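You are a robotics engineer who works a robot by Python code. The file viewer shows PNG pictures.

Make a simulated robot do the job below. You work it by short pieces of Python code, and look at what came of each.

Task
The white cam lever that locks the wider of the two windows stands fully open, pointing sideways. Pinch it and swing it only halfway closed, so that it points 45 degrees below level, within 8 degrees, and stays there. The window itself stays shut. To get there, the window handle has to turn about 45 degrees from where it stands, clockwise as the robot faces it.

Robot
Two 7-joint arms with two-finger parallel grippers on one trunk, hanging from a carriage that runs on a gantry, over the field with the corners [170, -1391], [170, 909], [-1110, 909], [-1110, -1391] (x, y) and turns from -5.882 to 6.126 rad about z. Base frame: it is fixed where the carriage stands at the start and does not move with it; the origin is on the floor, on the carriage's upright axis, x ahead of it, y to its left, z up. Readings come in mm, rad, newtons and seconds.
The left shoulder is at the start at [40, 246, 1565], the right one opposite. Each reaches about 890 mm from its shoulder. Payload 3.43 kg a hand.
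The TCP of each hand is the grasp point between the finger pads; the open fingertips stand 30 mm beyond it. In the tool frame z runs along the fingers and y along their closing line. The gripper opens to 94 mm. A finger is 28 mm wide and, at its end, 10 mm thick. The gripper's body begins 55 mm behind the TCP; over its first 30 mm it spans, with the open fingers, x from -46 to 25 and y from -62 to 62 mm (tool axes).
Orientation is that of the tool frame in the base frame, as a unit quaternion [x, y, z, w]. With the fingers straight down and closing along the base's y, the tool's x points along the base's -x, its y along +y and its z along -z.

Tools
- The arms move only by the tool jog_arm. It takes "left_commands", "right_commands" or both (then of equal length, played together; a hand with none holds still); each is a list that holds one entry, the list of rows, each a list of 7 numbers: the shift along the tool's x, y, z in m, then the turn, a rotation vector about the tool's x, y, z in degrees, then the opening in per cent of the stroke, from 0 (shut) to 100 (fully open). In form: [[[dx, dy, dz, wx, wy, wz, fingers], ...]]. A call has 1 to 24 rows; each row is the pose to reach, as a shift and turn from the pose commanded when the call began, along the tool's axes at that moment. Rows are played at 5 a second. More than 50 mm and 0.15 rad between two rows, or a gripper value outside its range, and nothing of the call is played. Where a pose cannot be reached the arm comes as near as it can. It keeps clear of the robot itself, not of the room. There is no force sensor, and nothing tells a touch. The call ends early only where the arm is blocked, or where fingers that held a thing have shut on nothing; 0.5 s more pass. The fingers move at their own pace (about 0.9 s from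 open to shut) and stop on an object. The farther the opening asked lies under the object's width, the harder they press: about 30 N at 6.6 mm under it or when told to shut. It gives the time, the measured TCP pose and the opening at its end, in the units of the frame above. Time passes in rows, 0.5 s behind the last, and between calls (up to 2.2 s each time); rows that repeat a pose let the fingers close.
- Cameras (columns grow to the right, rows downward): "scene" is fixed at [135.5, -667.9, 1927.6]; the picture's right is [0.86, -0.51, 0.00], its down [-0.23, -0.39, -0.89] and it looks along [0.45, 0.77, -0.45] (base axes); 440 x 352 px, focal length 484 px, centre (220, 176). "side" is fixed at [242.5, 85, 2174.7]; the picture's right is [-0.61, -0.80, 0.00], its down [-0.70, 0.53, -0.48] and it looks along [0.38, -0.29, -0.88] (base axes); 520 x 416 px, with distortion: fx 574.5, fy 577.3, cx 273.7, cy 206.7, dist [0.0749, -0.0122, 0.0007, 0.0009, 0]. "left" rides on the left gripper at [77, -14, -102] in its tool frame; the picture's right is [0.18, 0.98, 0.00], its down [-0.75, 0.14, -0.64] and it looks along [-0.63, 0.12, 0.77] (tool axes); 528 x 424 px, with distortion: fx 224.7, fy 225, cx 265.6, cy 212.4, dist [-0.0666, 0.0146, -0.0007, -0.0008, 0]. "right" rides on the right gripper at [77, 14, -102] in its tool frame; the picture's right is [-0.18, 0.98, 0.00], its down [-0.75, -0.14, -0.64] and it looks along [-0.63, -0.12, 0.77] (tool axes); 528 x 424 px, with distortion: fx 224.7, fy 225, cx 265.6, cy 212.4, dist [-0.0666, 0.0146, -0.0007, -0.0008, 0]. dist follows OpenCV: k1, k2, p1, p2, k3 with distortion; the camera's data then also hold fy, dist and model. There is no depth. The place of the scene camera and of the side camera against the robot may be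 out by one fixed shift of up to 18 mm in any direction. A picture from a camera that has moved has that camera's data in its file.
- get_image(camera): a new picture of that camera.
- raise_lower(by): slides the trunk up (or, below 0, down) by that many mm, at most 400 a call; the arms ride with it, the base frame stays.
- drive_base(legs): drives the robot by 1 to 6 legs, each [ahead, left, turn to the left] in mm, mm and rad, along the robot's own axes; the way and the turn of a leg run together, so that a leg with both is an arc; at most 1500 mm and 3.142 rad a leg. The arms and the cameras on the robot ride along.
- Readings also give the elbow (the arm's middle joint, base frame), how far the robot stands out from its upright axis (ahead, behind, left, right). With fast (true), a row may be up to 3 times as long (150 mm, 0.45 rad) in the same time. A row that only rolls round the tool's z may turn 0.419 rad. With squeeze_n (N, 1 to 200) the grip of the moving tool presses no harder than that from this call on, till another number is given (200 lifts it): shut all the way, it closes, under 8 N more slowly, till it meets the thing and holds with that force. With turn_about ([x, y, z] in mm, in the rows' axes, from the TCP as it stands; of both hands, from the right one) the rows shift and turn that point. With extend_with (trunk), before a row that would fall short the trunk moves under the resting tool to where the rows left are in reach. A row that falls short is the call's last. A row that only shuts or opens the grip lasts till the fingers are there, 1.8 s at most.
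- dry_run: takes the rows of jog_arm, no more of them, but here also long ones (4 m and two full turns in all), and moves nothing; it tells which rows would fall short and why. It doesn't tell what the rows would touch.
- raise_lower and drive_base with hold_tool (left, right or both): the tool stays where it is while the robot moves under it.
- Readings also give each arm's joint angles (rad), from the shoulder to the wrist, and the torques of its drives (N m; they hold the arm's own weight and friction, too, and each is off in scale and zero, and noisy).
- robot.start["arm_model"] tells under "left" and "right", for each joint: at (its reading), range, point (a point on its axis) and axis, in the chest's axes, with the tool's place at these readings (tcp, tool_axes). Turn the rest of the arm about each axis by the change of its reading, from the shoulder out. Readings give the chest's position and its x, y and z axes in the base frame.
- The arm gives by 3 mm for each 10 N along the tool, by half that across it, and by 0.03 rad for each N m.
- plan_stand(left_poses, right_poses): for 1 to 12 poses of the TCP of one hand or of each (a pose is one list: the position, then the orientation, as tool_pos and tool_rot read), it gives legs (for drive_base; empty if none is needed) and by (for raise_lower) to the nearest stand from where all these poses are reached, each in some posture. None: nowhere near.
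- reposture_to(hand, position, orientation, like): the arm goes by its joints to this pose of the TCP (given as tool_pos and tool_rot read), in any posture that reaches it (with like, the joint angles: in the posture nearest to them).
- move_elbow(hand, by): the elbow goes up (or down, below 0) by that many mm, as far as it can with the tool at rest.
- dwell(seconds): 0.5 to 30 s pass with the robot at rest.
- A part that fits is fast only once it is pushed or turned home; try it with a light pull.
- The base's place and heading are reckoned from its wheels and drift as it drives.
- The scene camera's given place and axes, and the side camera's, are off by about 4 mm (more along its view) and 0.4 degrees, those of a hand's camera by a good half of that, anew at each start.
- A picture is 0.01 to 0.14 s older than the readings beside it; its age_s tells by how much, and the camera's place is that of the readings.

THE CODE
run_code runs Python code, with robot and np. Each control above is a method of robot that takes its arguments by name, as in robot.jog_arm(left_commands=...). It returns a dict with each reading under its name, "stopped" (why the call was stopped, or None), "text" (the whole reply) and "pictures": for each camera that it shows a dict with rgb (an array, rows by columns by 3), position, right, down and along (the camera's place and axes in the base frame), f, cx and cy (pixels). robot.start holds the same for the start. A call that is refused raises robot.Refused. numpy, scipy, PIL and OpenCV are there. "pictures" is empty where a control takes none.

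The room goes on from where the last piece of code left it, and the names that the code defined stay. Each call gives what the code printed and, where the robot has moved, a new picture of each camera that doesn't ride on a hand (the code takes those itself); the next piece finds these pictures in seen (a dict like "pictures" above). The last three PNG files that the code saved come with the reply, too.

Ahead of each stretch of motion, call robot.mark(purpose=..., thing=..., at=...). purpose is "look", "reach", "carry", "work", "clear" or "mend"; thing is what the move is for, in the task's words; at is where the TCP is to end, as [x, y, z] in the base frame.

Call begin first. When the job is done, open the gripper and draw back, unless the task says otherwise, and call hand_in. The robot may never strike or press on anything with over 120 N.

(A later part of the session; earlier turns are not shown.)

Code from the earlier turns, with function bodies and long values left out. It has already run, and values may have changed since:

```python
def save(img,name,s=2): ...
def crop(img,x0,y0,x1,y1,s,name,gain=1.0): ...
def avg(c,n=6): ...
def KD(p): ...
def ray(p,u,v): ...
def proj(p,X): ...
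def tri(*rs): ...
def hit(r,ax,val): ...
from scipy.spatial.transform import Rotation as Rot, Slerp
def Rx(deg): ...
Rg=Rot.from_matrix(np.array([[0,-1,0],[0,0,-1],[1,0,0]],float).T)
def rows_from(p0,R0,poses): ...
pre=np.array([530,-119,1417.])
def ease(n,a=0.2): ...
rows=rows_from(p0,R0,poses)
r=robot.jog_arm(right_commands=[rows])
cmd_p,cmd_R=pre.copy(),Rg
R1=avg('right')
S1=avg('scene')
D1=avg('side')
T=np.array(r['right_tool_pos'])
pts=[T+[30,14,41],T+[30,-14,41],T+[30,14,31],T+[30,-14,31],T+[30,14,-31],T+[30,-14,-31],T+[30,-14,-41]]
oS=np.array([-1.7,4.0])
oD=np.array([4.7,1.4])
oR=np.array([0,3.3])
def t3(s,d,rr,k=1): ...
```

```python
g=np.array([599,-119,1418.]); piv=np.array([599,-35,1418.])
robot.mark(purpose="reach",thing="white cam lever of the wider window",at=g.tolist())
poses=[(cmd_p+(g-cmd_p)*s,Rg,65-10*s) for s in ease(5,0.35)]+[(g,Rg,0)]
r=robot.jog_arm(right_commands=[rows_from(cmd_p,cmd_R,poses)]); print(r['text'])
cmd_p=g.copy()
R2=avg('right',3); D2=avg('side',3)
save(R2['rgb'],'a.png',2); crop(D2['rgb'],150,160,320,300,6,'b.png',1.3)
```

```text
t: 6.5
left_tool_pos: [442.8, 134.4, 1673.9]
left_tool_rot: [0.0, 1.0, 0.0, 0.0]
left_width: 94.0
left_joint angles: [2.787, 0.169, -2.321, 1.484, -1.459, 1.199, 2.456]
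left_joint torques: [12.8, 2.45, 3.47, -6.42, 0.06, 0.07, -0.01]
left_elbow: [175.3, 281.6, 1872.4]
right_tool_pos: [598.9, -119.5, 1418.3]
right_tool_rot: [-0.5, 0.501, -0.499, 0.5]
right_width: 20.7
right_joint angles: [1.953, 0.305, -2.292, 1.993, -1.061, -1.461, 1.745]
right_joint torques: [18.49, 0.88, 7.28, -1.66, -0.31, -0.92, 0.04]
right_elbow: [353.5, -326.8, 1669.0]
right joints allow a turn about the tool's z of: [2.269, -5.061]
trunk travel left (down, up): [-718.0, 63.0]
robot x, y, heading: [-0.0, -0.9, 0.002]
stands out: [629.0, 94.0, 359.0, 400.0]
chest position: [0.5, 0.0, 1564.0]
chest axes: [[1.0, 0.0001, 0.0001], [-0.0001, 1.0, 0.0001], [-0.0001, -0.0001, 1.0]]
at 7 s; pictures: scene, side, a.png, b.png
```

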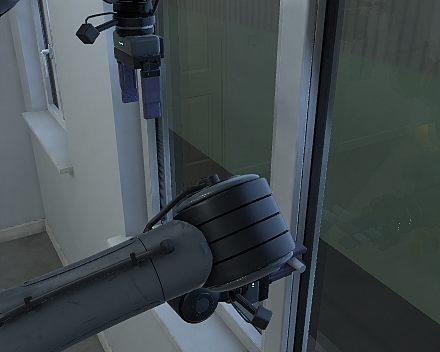

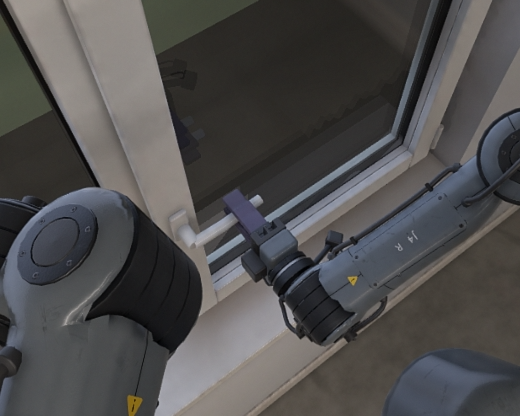

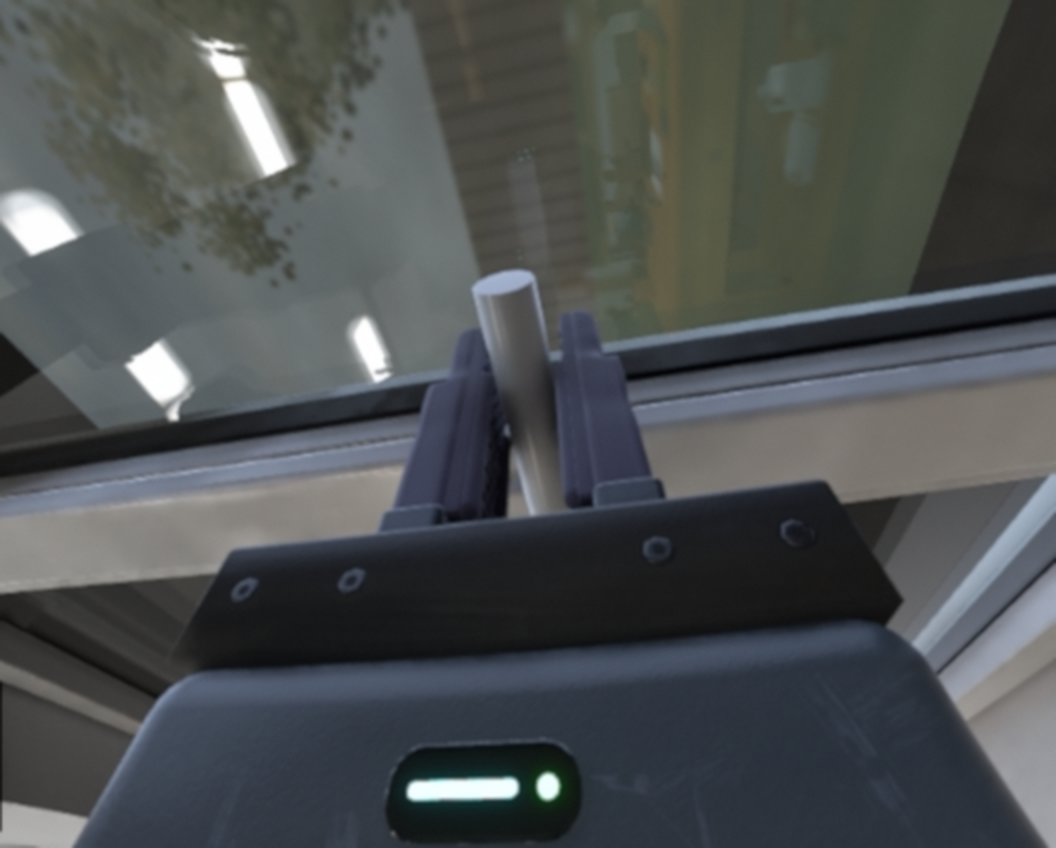

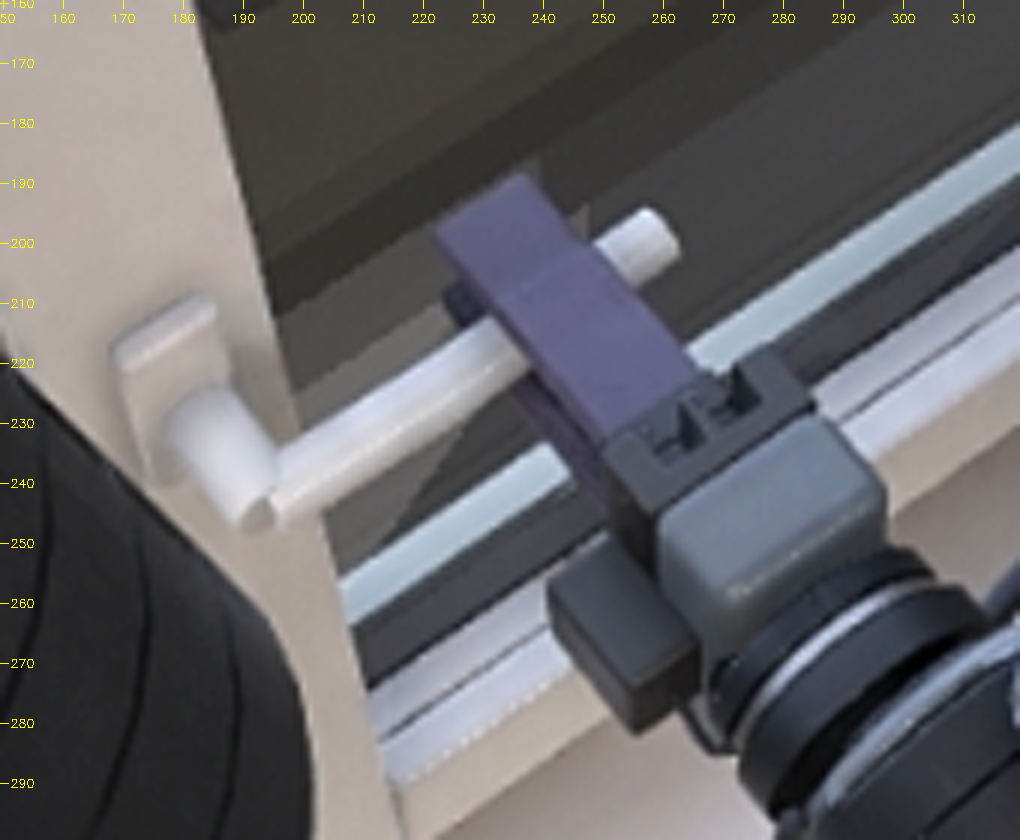

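```python
print(robot.get_image(camera='right').get('right_width'))
poses=[(piv+Rx(45*s).apply(g-piv),Rx(45*s)*Rg,0) for s in ease(11,0.25)]
rows=rows_from(cmd_p,cmd_R,poses)
d=robot.dry_run(right_commands=[rows])['text']; print(d)
if 'every row is in reach' in d:
    robot.mark(purpose="work",thing="white cam lever of the wider window",at=poses[-1][0].round(1).tolist())
    r=robot.jog_arm(right_commands=[rows]); print(r['text'])
    cmd_p,cmd_R=poses[-1][0],poses[-1][1]
    print(cmd_p,np.degrees((Rot.from_quat(r['right_tool_rot'])*Rg.inv()).as_rotvec()))
    R3=avg('right',3); D3=avg('side',3); L3=avg('left',3)
    save(R3['rgb'],'a.png',2); crop(D3['rgb'],150,180,320,320,6,'b.png',1.3); crop(L3['rgb'],50,60,230,210,6,'c.png',1.3)
```

```text
None
every row is in reach
t: 9.2
left_tool_pos: [443.8, 134.9, 1674.0]
left_tool_rot: [0.0, 1.0, -0.001, 0.0]
left_width: 94.0
left_joint angles: [2.787, 0.169, -2.321, 1.484, -1.459, 1.199, 2.456]
left_joint torques: [12.75, 2.65, 3.73, -6.05, 0.11, 0.1, 0.01]
left_elbow: [178.4, 278.8, 1872.7]
right_tool_pos: [600.3, -100.2, 1365.7]
right_tool_rot: [-0.274, 0.645, -0.286, 0.653]
right_width: 22.5
right_joint angles: [1.848, 0.26, -2.372, 1.92, -0.637, -1.557, 2.161]
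right_joint torques: [9.23, -6.02, 6.79, 0.73, 1.98, 3.09, 0.81]
right_elbow: [365.4, -313.6, 1633.3]
right joints allow a turn about the tool's z of: [1.396, -5.76]
trunk travel left (down, up): [-718.0, 63.0]
robot x, y, heading: [-0.0, -0.9, 0.002]
stands out: [629.0, 94.0, 358.0, 387.0]
chest position: [1.0, -0.4, 1565.6]
chest axes: [[1.0, -0.0002, 0.0006], [0.0002, 1.0, -0.0017], [-0.0006, 0.0017, 1.0]]
[ 599.          -94.39696962 1358.60303038] [43.3245474  -1.17410698 -0.2348214 ]
at 9 s; pictures: scene, side, a.png, b.png, c.png
```

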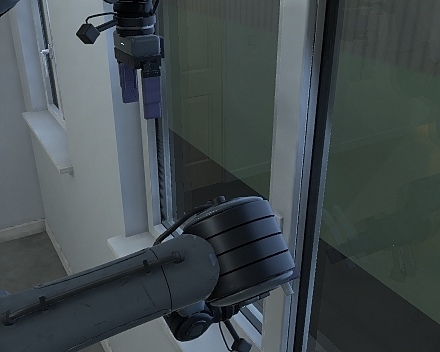

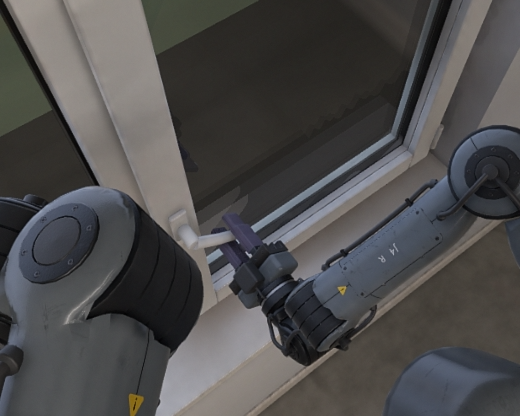

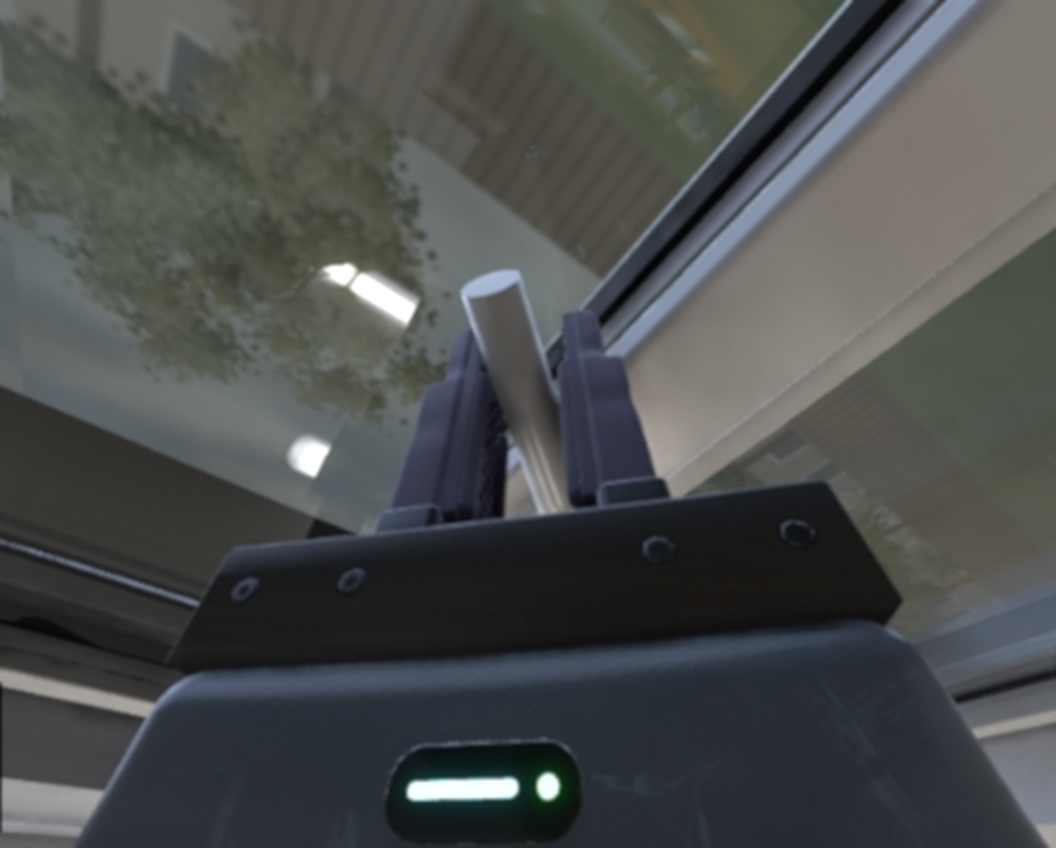

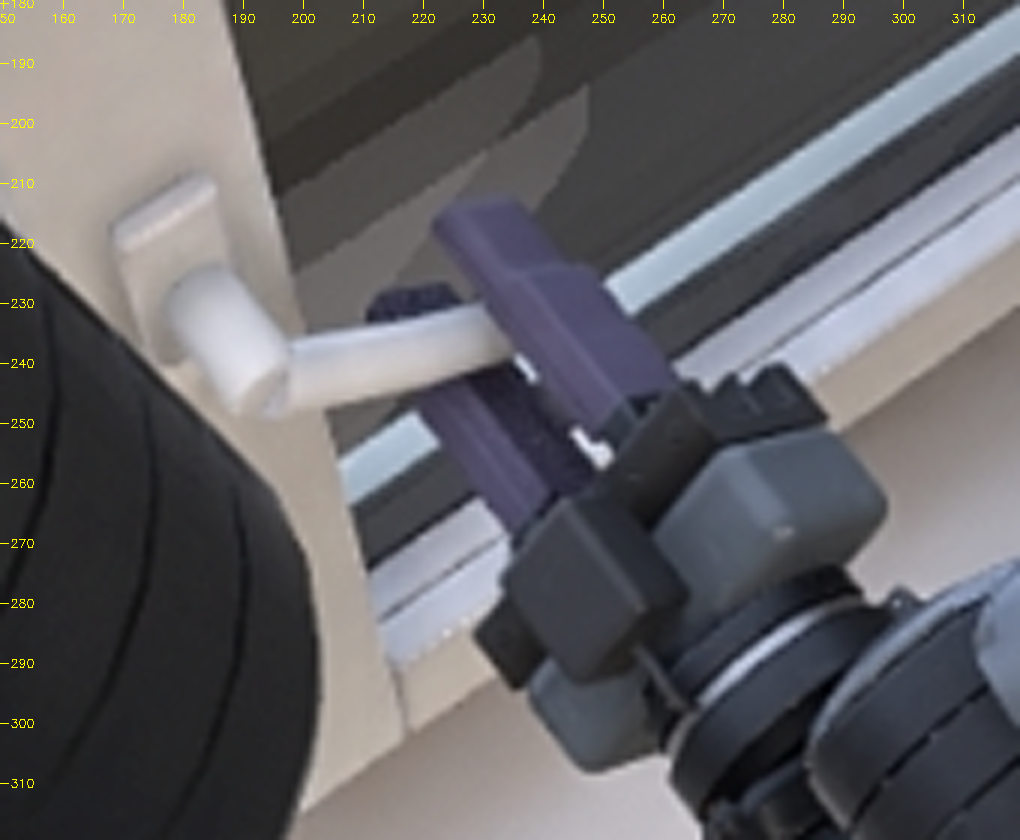

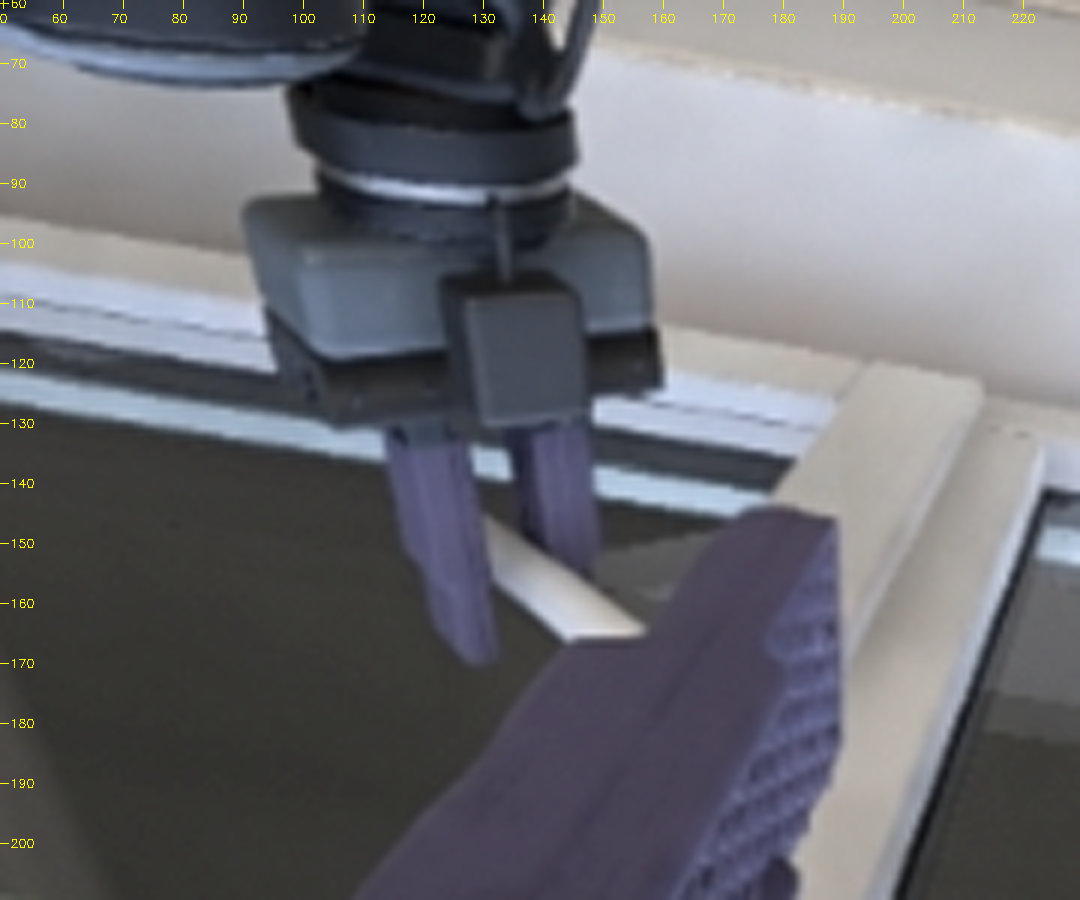

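```python
def ang(X): return round(float(np.degrees(np.arctan2(1418-X[2],-35-X[1]))),1), round(float(np.hypot(1418-X[2],-35-X[1])),1)
print('tcp',ang(r['right_tool_pos']))
X=hit(ray(R2,252.2,141-3.3),0,605); print('tip before',X,ang(X))
X=hit(ray(R3,245.5,141.3-3.3),0,605); print('tip now',X,ang(X))
X=hit(ray(D3,*(np.array([228,235.8])-oD)),0,602); print('side now',X,ang(X))
X=hit(ray(D2,*(np.array([228,220.3])-oD)),0,602); print('side before',X,ang(X))
m=robot.start['arm_model']['right']
def jac(q):
    Rm=np.eye(3);t=np.zeros(3);ax=[];pt=[]
    for i in range(7):
        a=np.array(m['axis'][i]);p=np.array(m['point'][i])
        ax.append(Rm@a);pt.append(Rm@p+t)
        Ri=Rot.from_rotvec(a*(q[i]-m['at'][i])).as_matrix()
        t=Rm@(p-Ri@p)+t;Rm=Rm@Ri
    tcp=Rm@np.array(m['tcp'])+t
    return np.array([np.r_[np.cross(a,(tcp-p)/1000),a] for a,p in zip(ax,pt)]),tcp
tau0=np.array([18.49,0.88,7.28,-1.66,-0.31,-0.92,0.04])
def force(r):
    J,tcp=jac(r['right_joint angles']); return np.linalg.lstsq(J,np.array(r['right_joint torques'])-tau0,rcond=None)[0].round(2)
print(force(r), r['stopped'])
```

```text
tcp (38.7, 83.6)
tip before [ 605.  -153.8 1418.2] (-0.1, 118.8)
tip now [ 605.  -128.7 1343.1] (38.6, 120.0)
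side now [ 602.   -91.  1375.9] (36.9, 70.1)
side before [ 602.   -95.3 1422.2] (-4.0, 60.4)
[ 12.16  12.45 -23.08   1.07  -1.12   2.07] None
at 9 s; pictures: none, as the robot has not moved
```

```python
poses=[(piv+Rx(45+7*s).apply(g-piv),Rx(45+3*s)*Rg,0) for s in (0.3,0.75,1.0)]
robot.mark(purpose="work",thing="white cam lever of the wider window",at=[599,-94.4,1358.6])
r=robot.jog_arm(right_commands=[rows_from(cmd_p,cmd_R,poses)]); print(r['text'])
cmd_p,cmd_R=poses[-1][0],poses[-1][1]
print(cmd_p,np.degrees((Rot.from_quat(r['right_tool_rot'])*Rg.inv()).as_rotvec()),ang(r['right_tool_pos']),force(r))
R4=avg('right',3); D4=avg('side',3)
crop(R4['rgb'],190,110,345,265,6,'a.png',1.3); crop(D4['rgb'],150,180,320,320,6,'b.png',1.3)
```

```text
t: 10.1
left_tool_pos: [443.7, 134.7, 1673.9]
left_tool_rot: [0.0, 1.0, -0.001, 0.0]
left_width: 94.0
left_joint angles: [2.787, 0.169, -2.321, 1.484, -1.459, 1.199, 2.456]
left_joint torques: [12.99, 1.93, 3.63, -6.58, 0.08, 0.13, -0.03]
left_elbow: [178.4, 278.8, 1872.7]
right_tool_pos: [597.8, -94.4, 1358.9]
right_tool_rot: [-0.253, 0.655, -0.268, 0.66]
right_width: 21.3
right_joint angles: [1.824, 0.253, -2.361, 1.902, -0.607, -1.562, 2.183]
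right_joint torques: [9.15, -6.69, 8.71, 1.23, 1.98, 3.09, 0.51]
right_elbow: [371.5, -311.8, 1627.2]
right joints allow a turn about the tool's z of: [1.396, -5.934]
trunk travel left (down, up): [-718.0, 63.0]
robot x, y, heading: [-0.0, -1.0, 0.002]
stands out: [629.0, 94.0, 358.0, 384.0]
chest position: [0.9, -0.6, 1565.5]
chest axes: [[1.0, -0.0003, 0.0005], [0.0003, 1.0, -0.002], [-0.0005, 0.002, 1.0]]
[ 599.          -86.71556393 1351.8070967 ] [46.77129189 -1.17811818 -0.58905909] (44.9, 83.8) [  6.14  20.18 -18.92   0.74   0.09  -1.99]
at 10 s; pictures: scene, side, a.png, b.png
```

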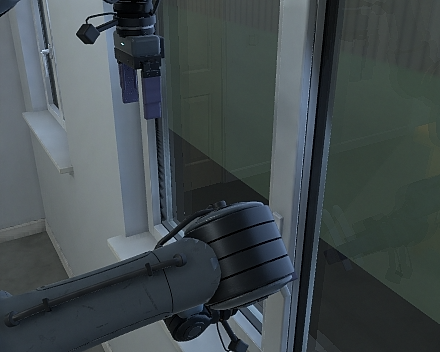

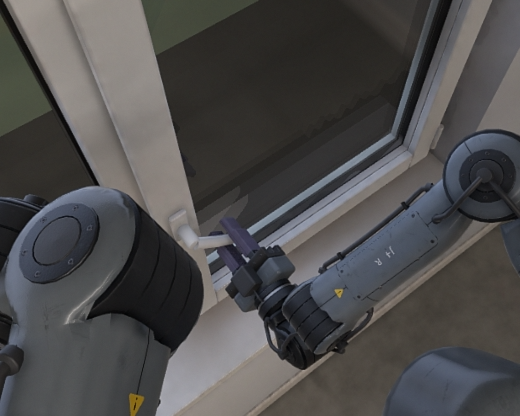

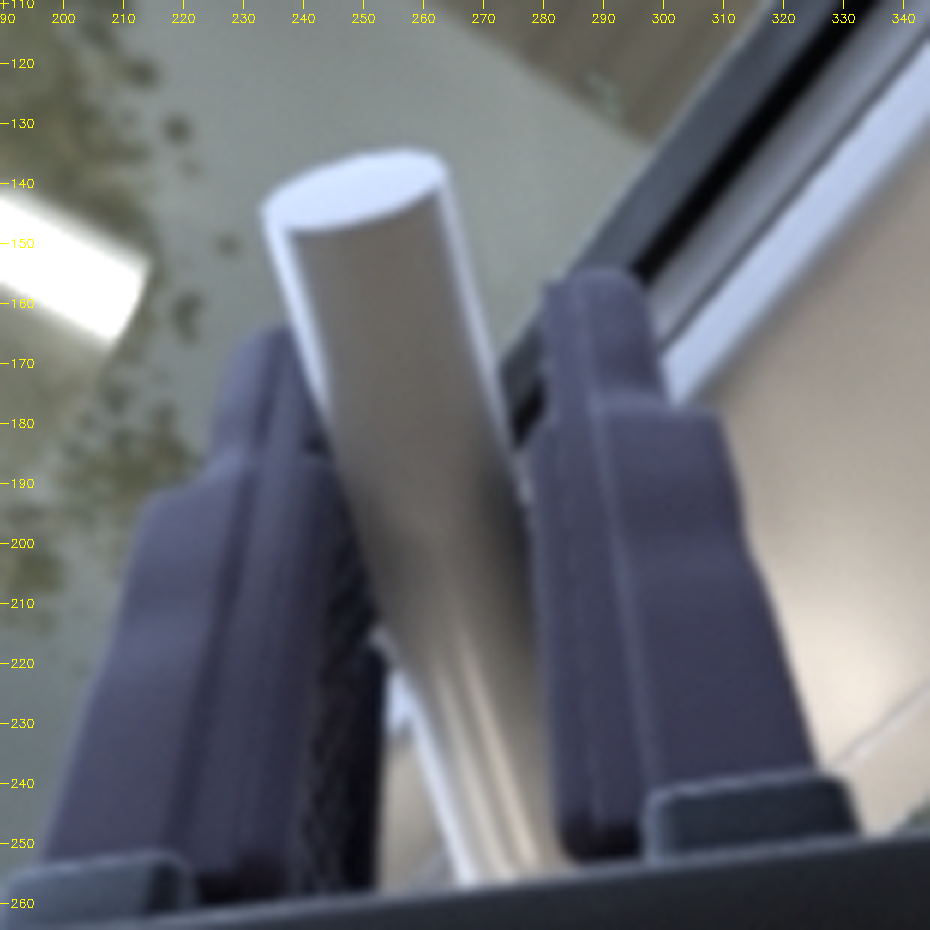

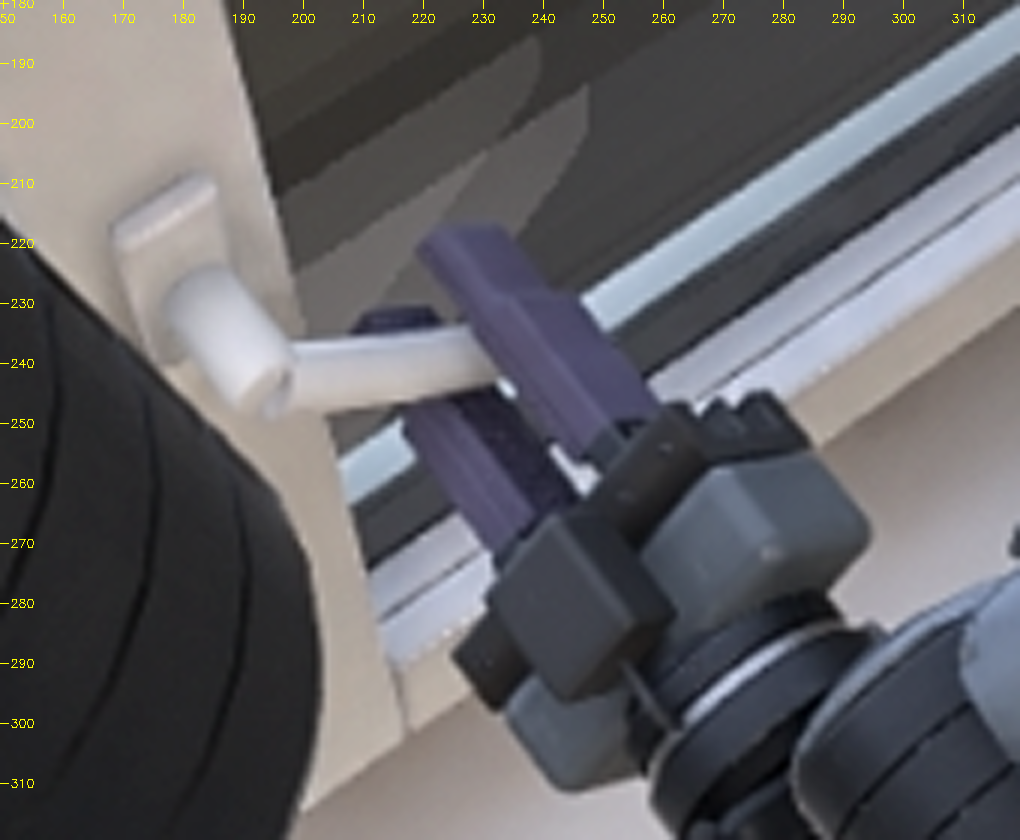

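```python
X=hit(ray(R4,248.5,141.2-3.3),0,605); print('tip now',X,ang(X))
p45=piv+Rx(45).apply(g-piv); R45=Rx(45)*Rg
end=p45+[-110,0,0]
poses=[(p45,R45,30),(p45,R45,70)]+[(p45+(end-p45)*s,R45,70+30*s) for s in ease(7,0.35)]
rows=rows_from(cmd_p,cmd_R,poses)
d=robot.dry_run(right_commands=[rows])['text']; print(d)
if 'every row is in reach' in d:
    robot.mark(purpose="clear",thing="white cam lever of the wider window",at=end.round(1).tolist())
    r=robot.jog_arm(right_commands=[rows]); print(r['text'])
    cmd_p,cmd_R=end,R45
    R5=avg('right',3); D5=avg('side',3); S5=avg('scene',4)
    crop(R5['rgb'],190,60,345,235,6,'a.png',1.3); crop(D5['rgb'],160,190,280,275,9,'b.png',1.2); crop(S5['rgb'],235,200,325,310,9,'c.png',1.5)
```

```text
tip now [ 605.  -120.7 1334.4] (44.3, 119.7)
every row is in reach
t: 12.9
left_tool_pos: [444.1, 134.4, 1674.3]
left_tool_rot: [0.0, 1.0, 0.0, 0.0]
left_width: 94.0
left_joint angles: [2.787, 0.168, -2.321, 1.482, -1.461, 1.199, 2.456]
left_joint torques: [12.8, 2.31, 3.65, -6.18, 0.13, 0.06, 0.02]
left_elbow: [178.4, 278.8, 1872.7]
right_tool_pos: [488.9, -94.0, 1356.9]
right_tool_rot: [-0.27, 0.654, -0.271, 0.652]
right_width: 92.9
right_joint angles: [1.644, 0.438, -2.176, 2.218, -0.651, -1.869, 1.967]
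right_joint torques: [16.24, -0.5, 7.95, 1.59, 0.22, -1.04, -0.01]
right_elbow: [360.7, -371.3, 1569.7]
right joints allow a turn about the tool's z of: [1.222, -1.396]
trunk travel left (down, up): [-718.0, 63.0]
robot x, y, heading: [-0.0, -0.9, 0.002]
stands out: [519.0, 94.0, 359.0, 443.0]
chest position: [0.6, -0.7, 1564.8]
chest axes: [[1.0, 0.0, 0.0], [0.0, 1.0, 0.0], [0.0, 0.0, 1.0]]
at 13 s; pictures: scene, side, a.png, b.png, c.png
```

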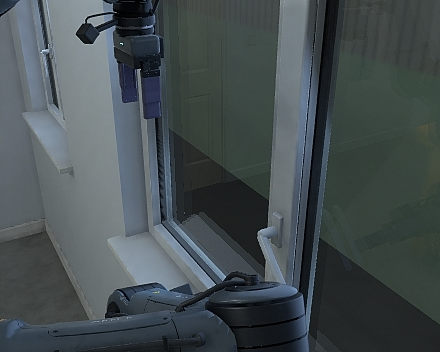

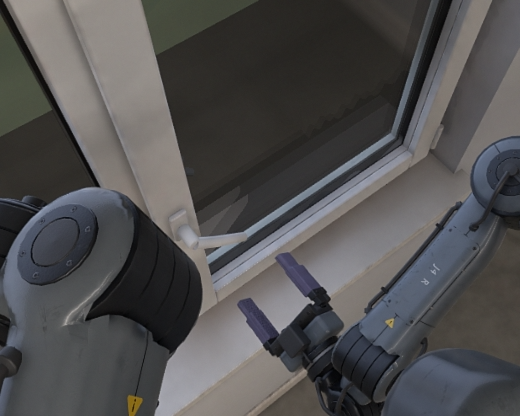

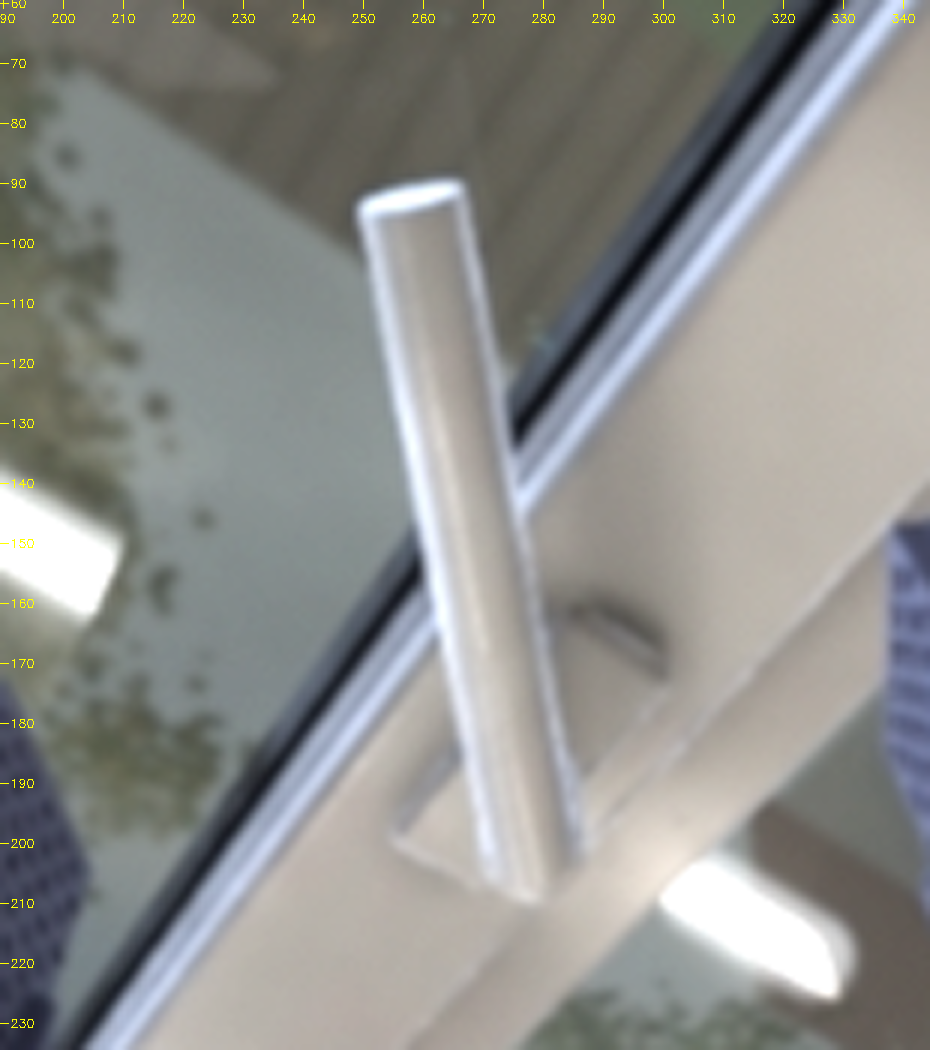

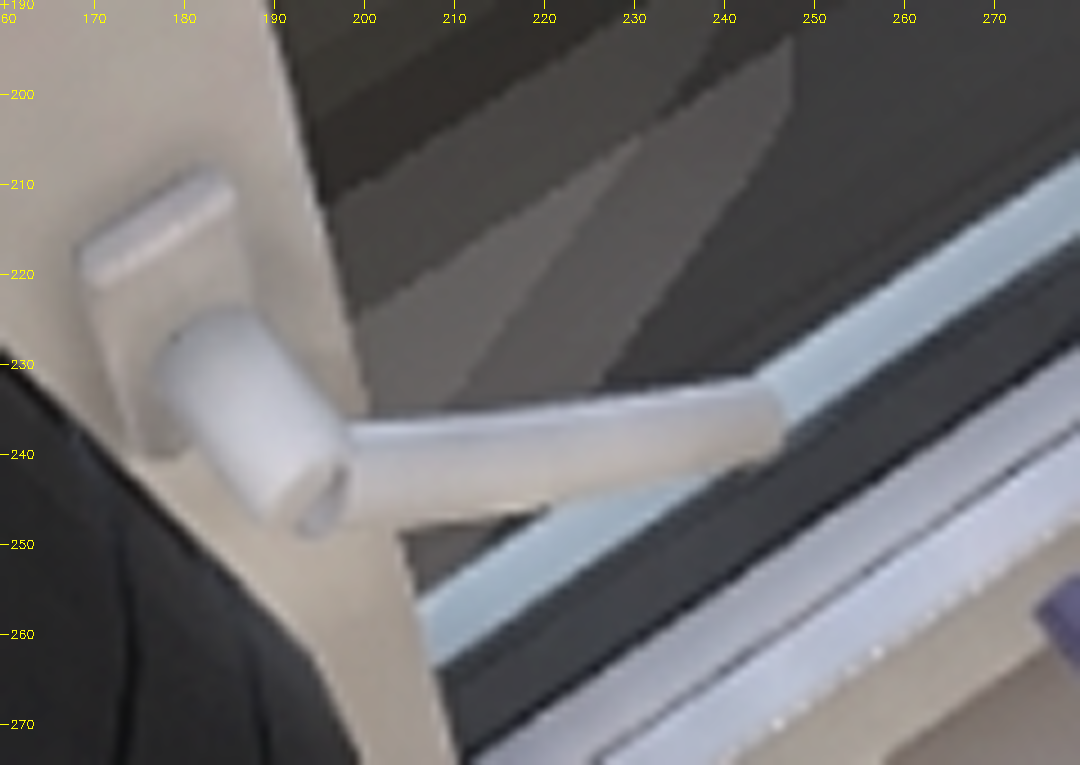

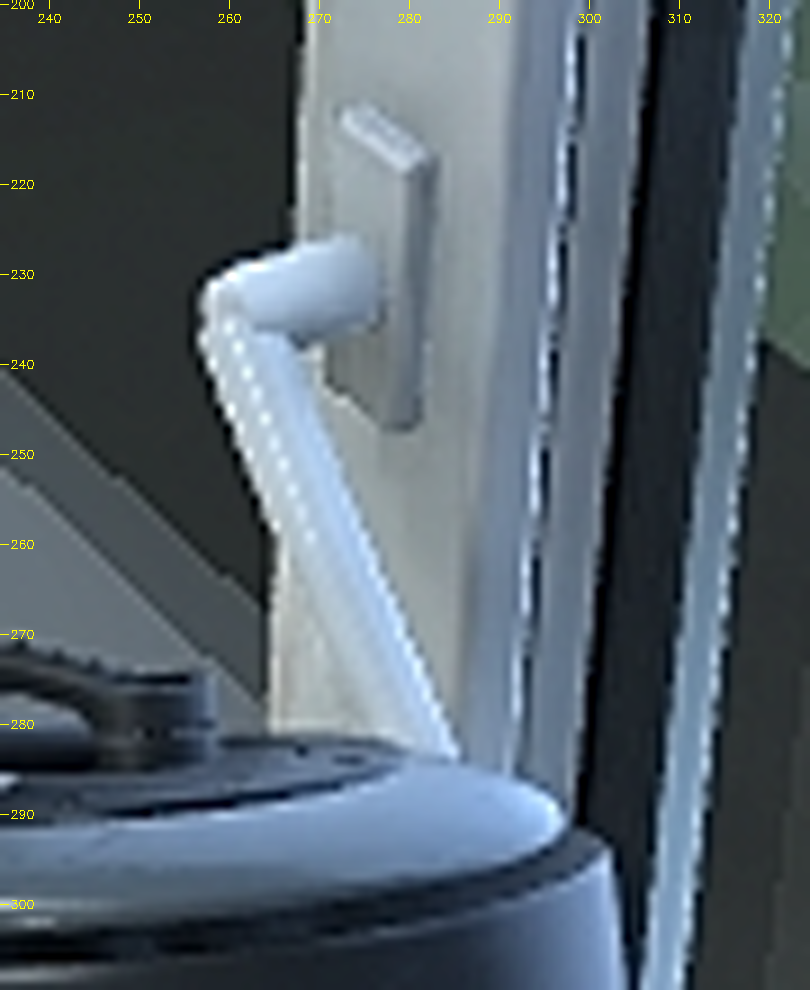

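```python
X=hit(ray(R5,258,92.7-3.3),0,605); print('hand cam',X,ang(X))
X=hit(ray(D5,*(np.array([244.8,236])-oD)),0,605); print('side',X,ang(X))
X=hit(ray(D5,*(np.array([260,197.5])-oD)),0,605); print('side at start',X,ang(X))
X=hit(ray(S5,*(np.array([279.5,280])-oS)),0,603.5); print('scene',X,ang(X))
X,e=tri(ray(R5,258,92.7-3.3),ray(D5,*(np.array([244.8,236])-oD))); print('tri',X,e,ang(X))
```

```text
hand cam [ 605.  -121.5 1330.5] (45.3, 123.0)
side [ 605.  -122.3 1331.7] (44.7, 122.8)
side at start [ 605.  -156.2 1421.2] (-1.5, 121.2)
scene [ 603.5  -97.8 1354.2] (45.5, 89.5)
tri [ 605.4 -122.  1330.6] [0.5, 0.5] (45.1, 123.3)
at 13 s; pictures: none, as the robot has not moved
```

Request:
hand_in()

```text
Handed in.
```

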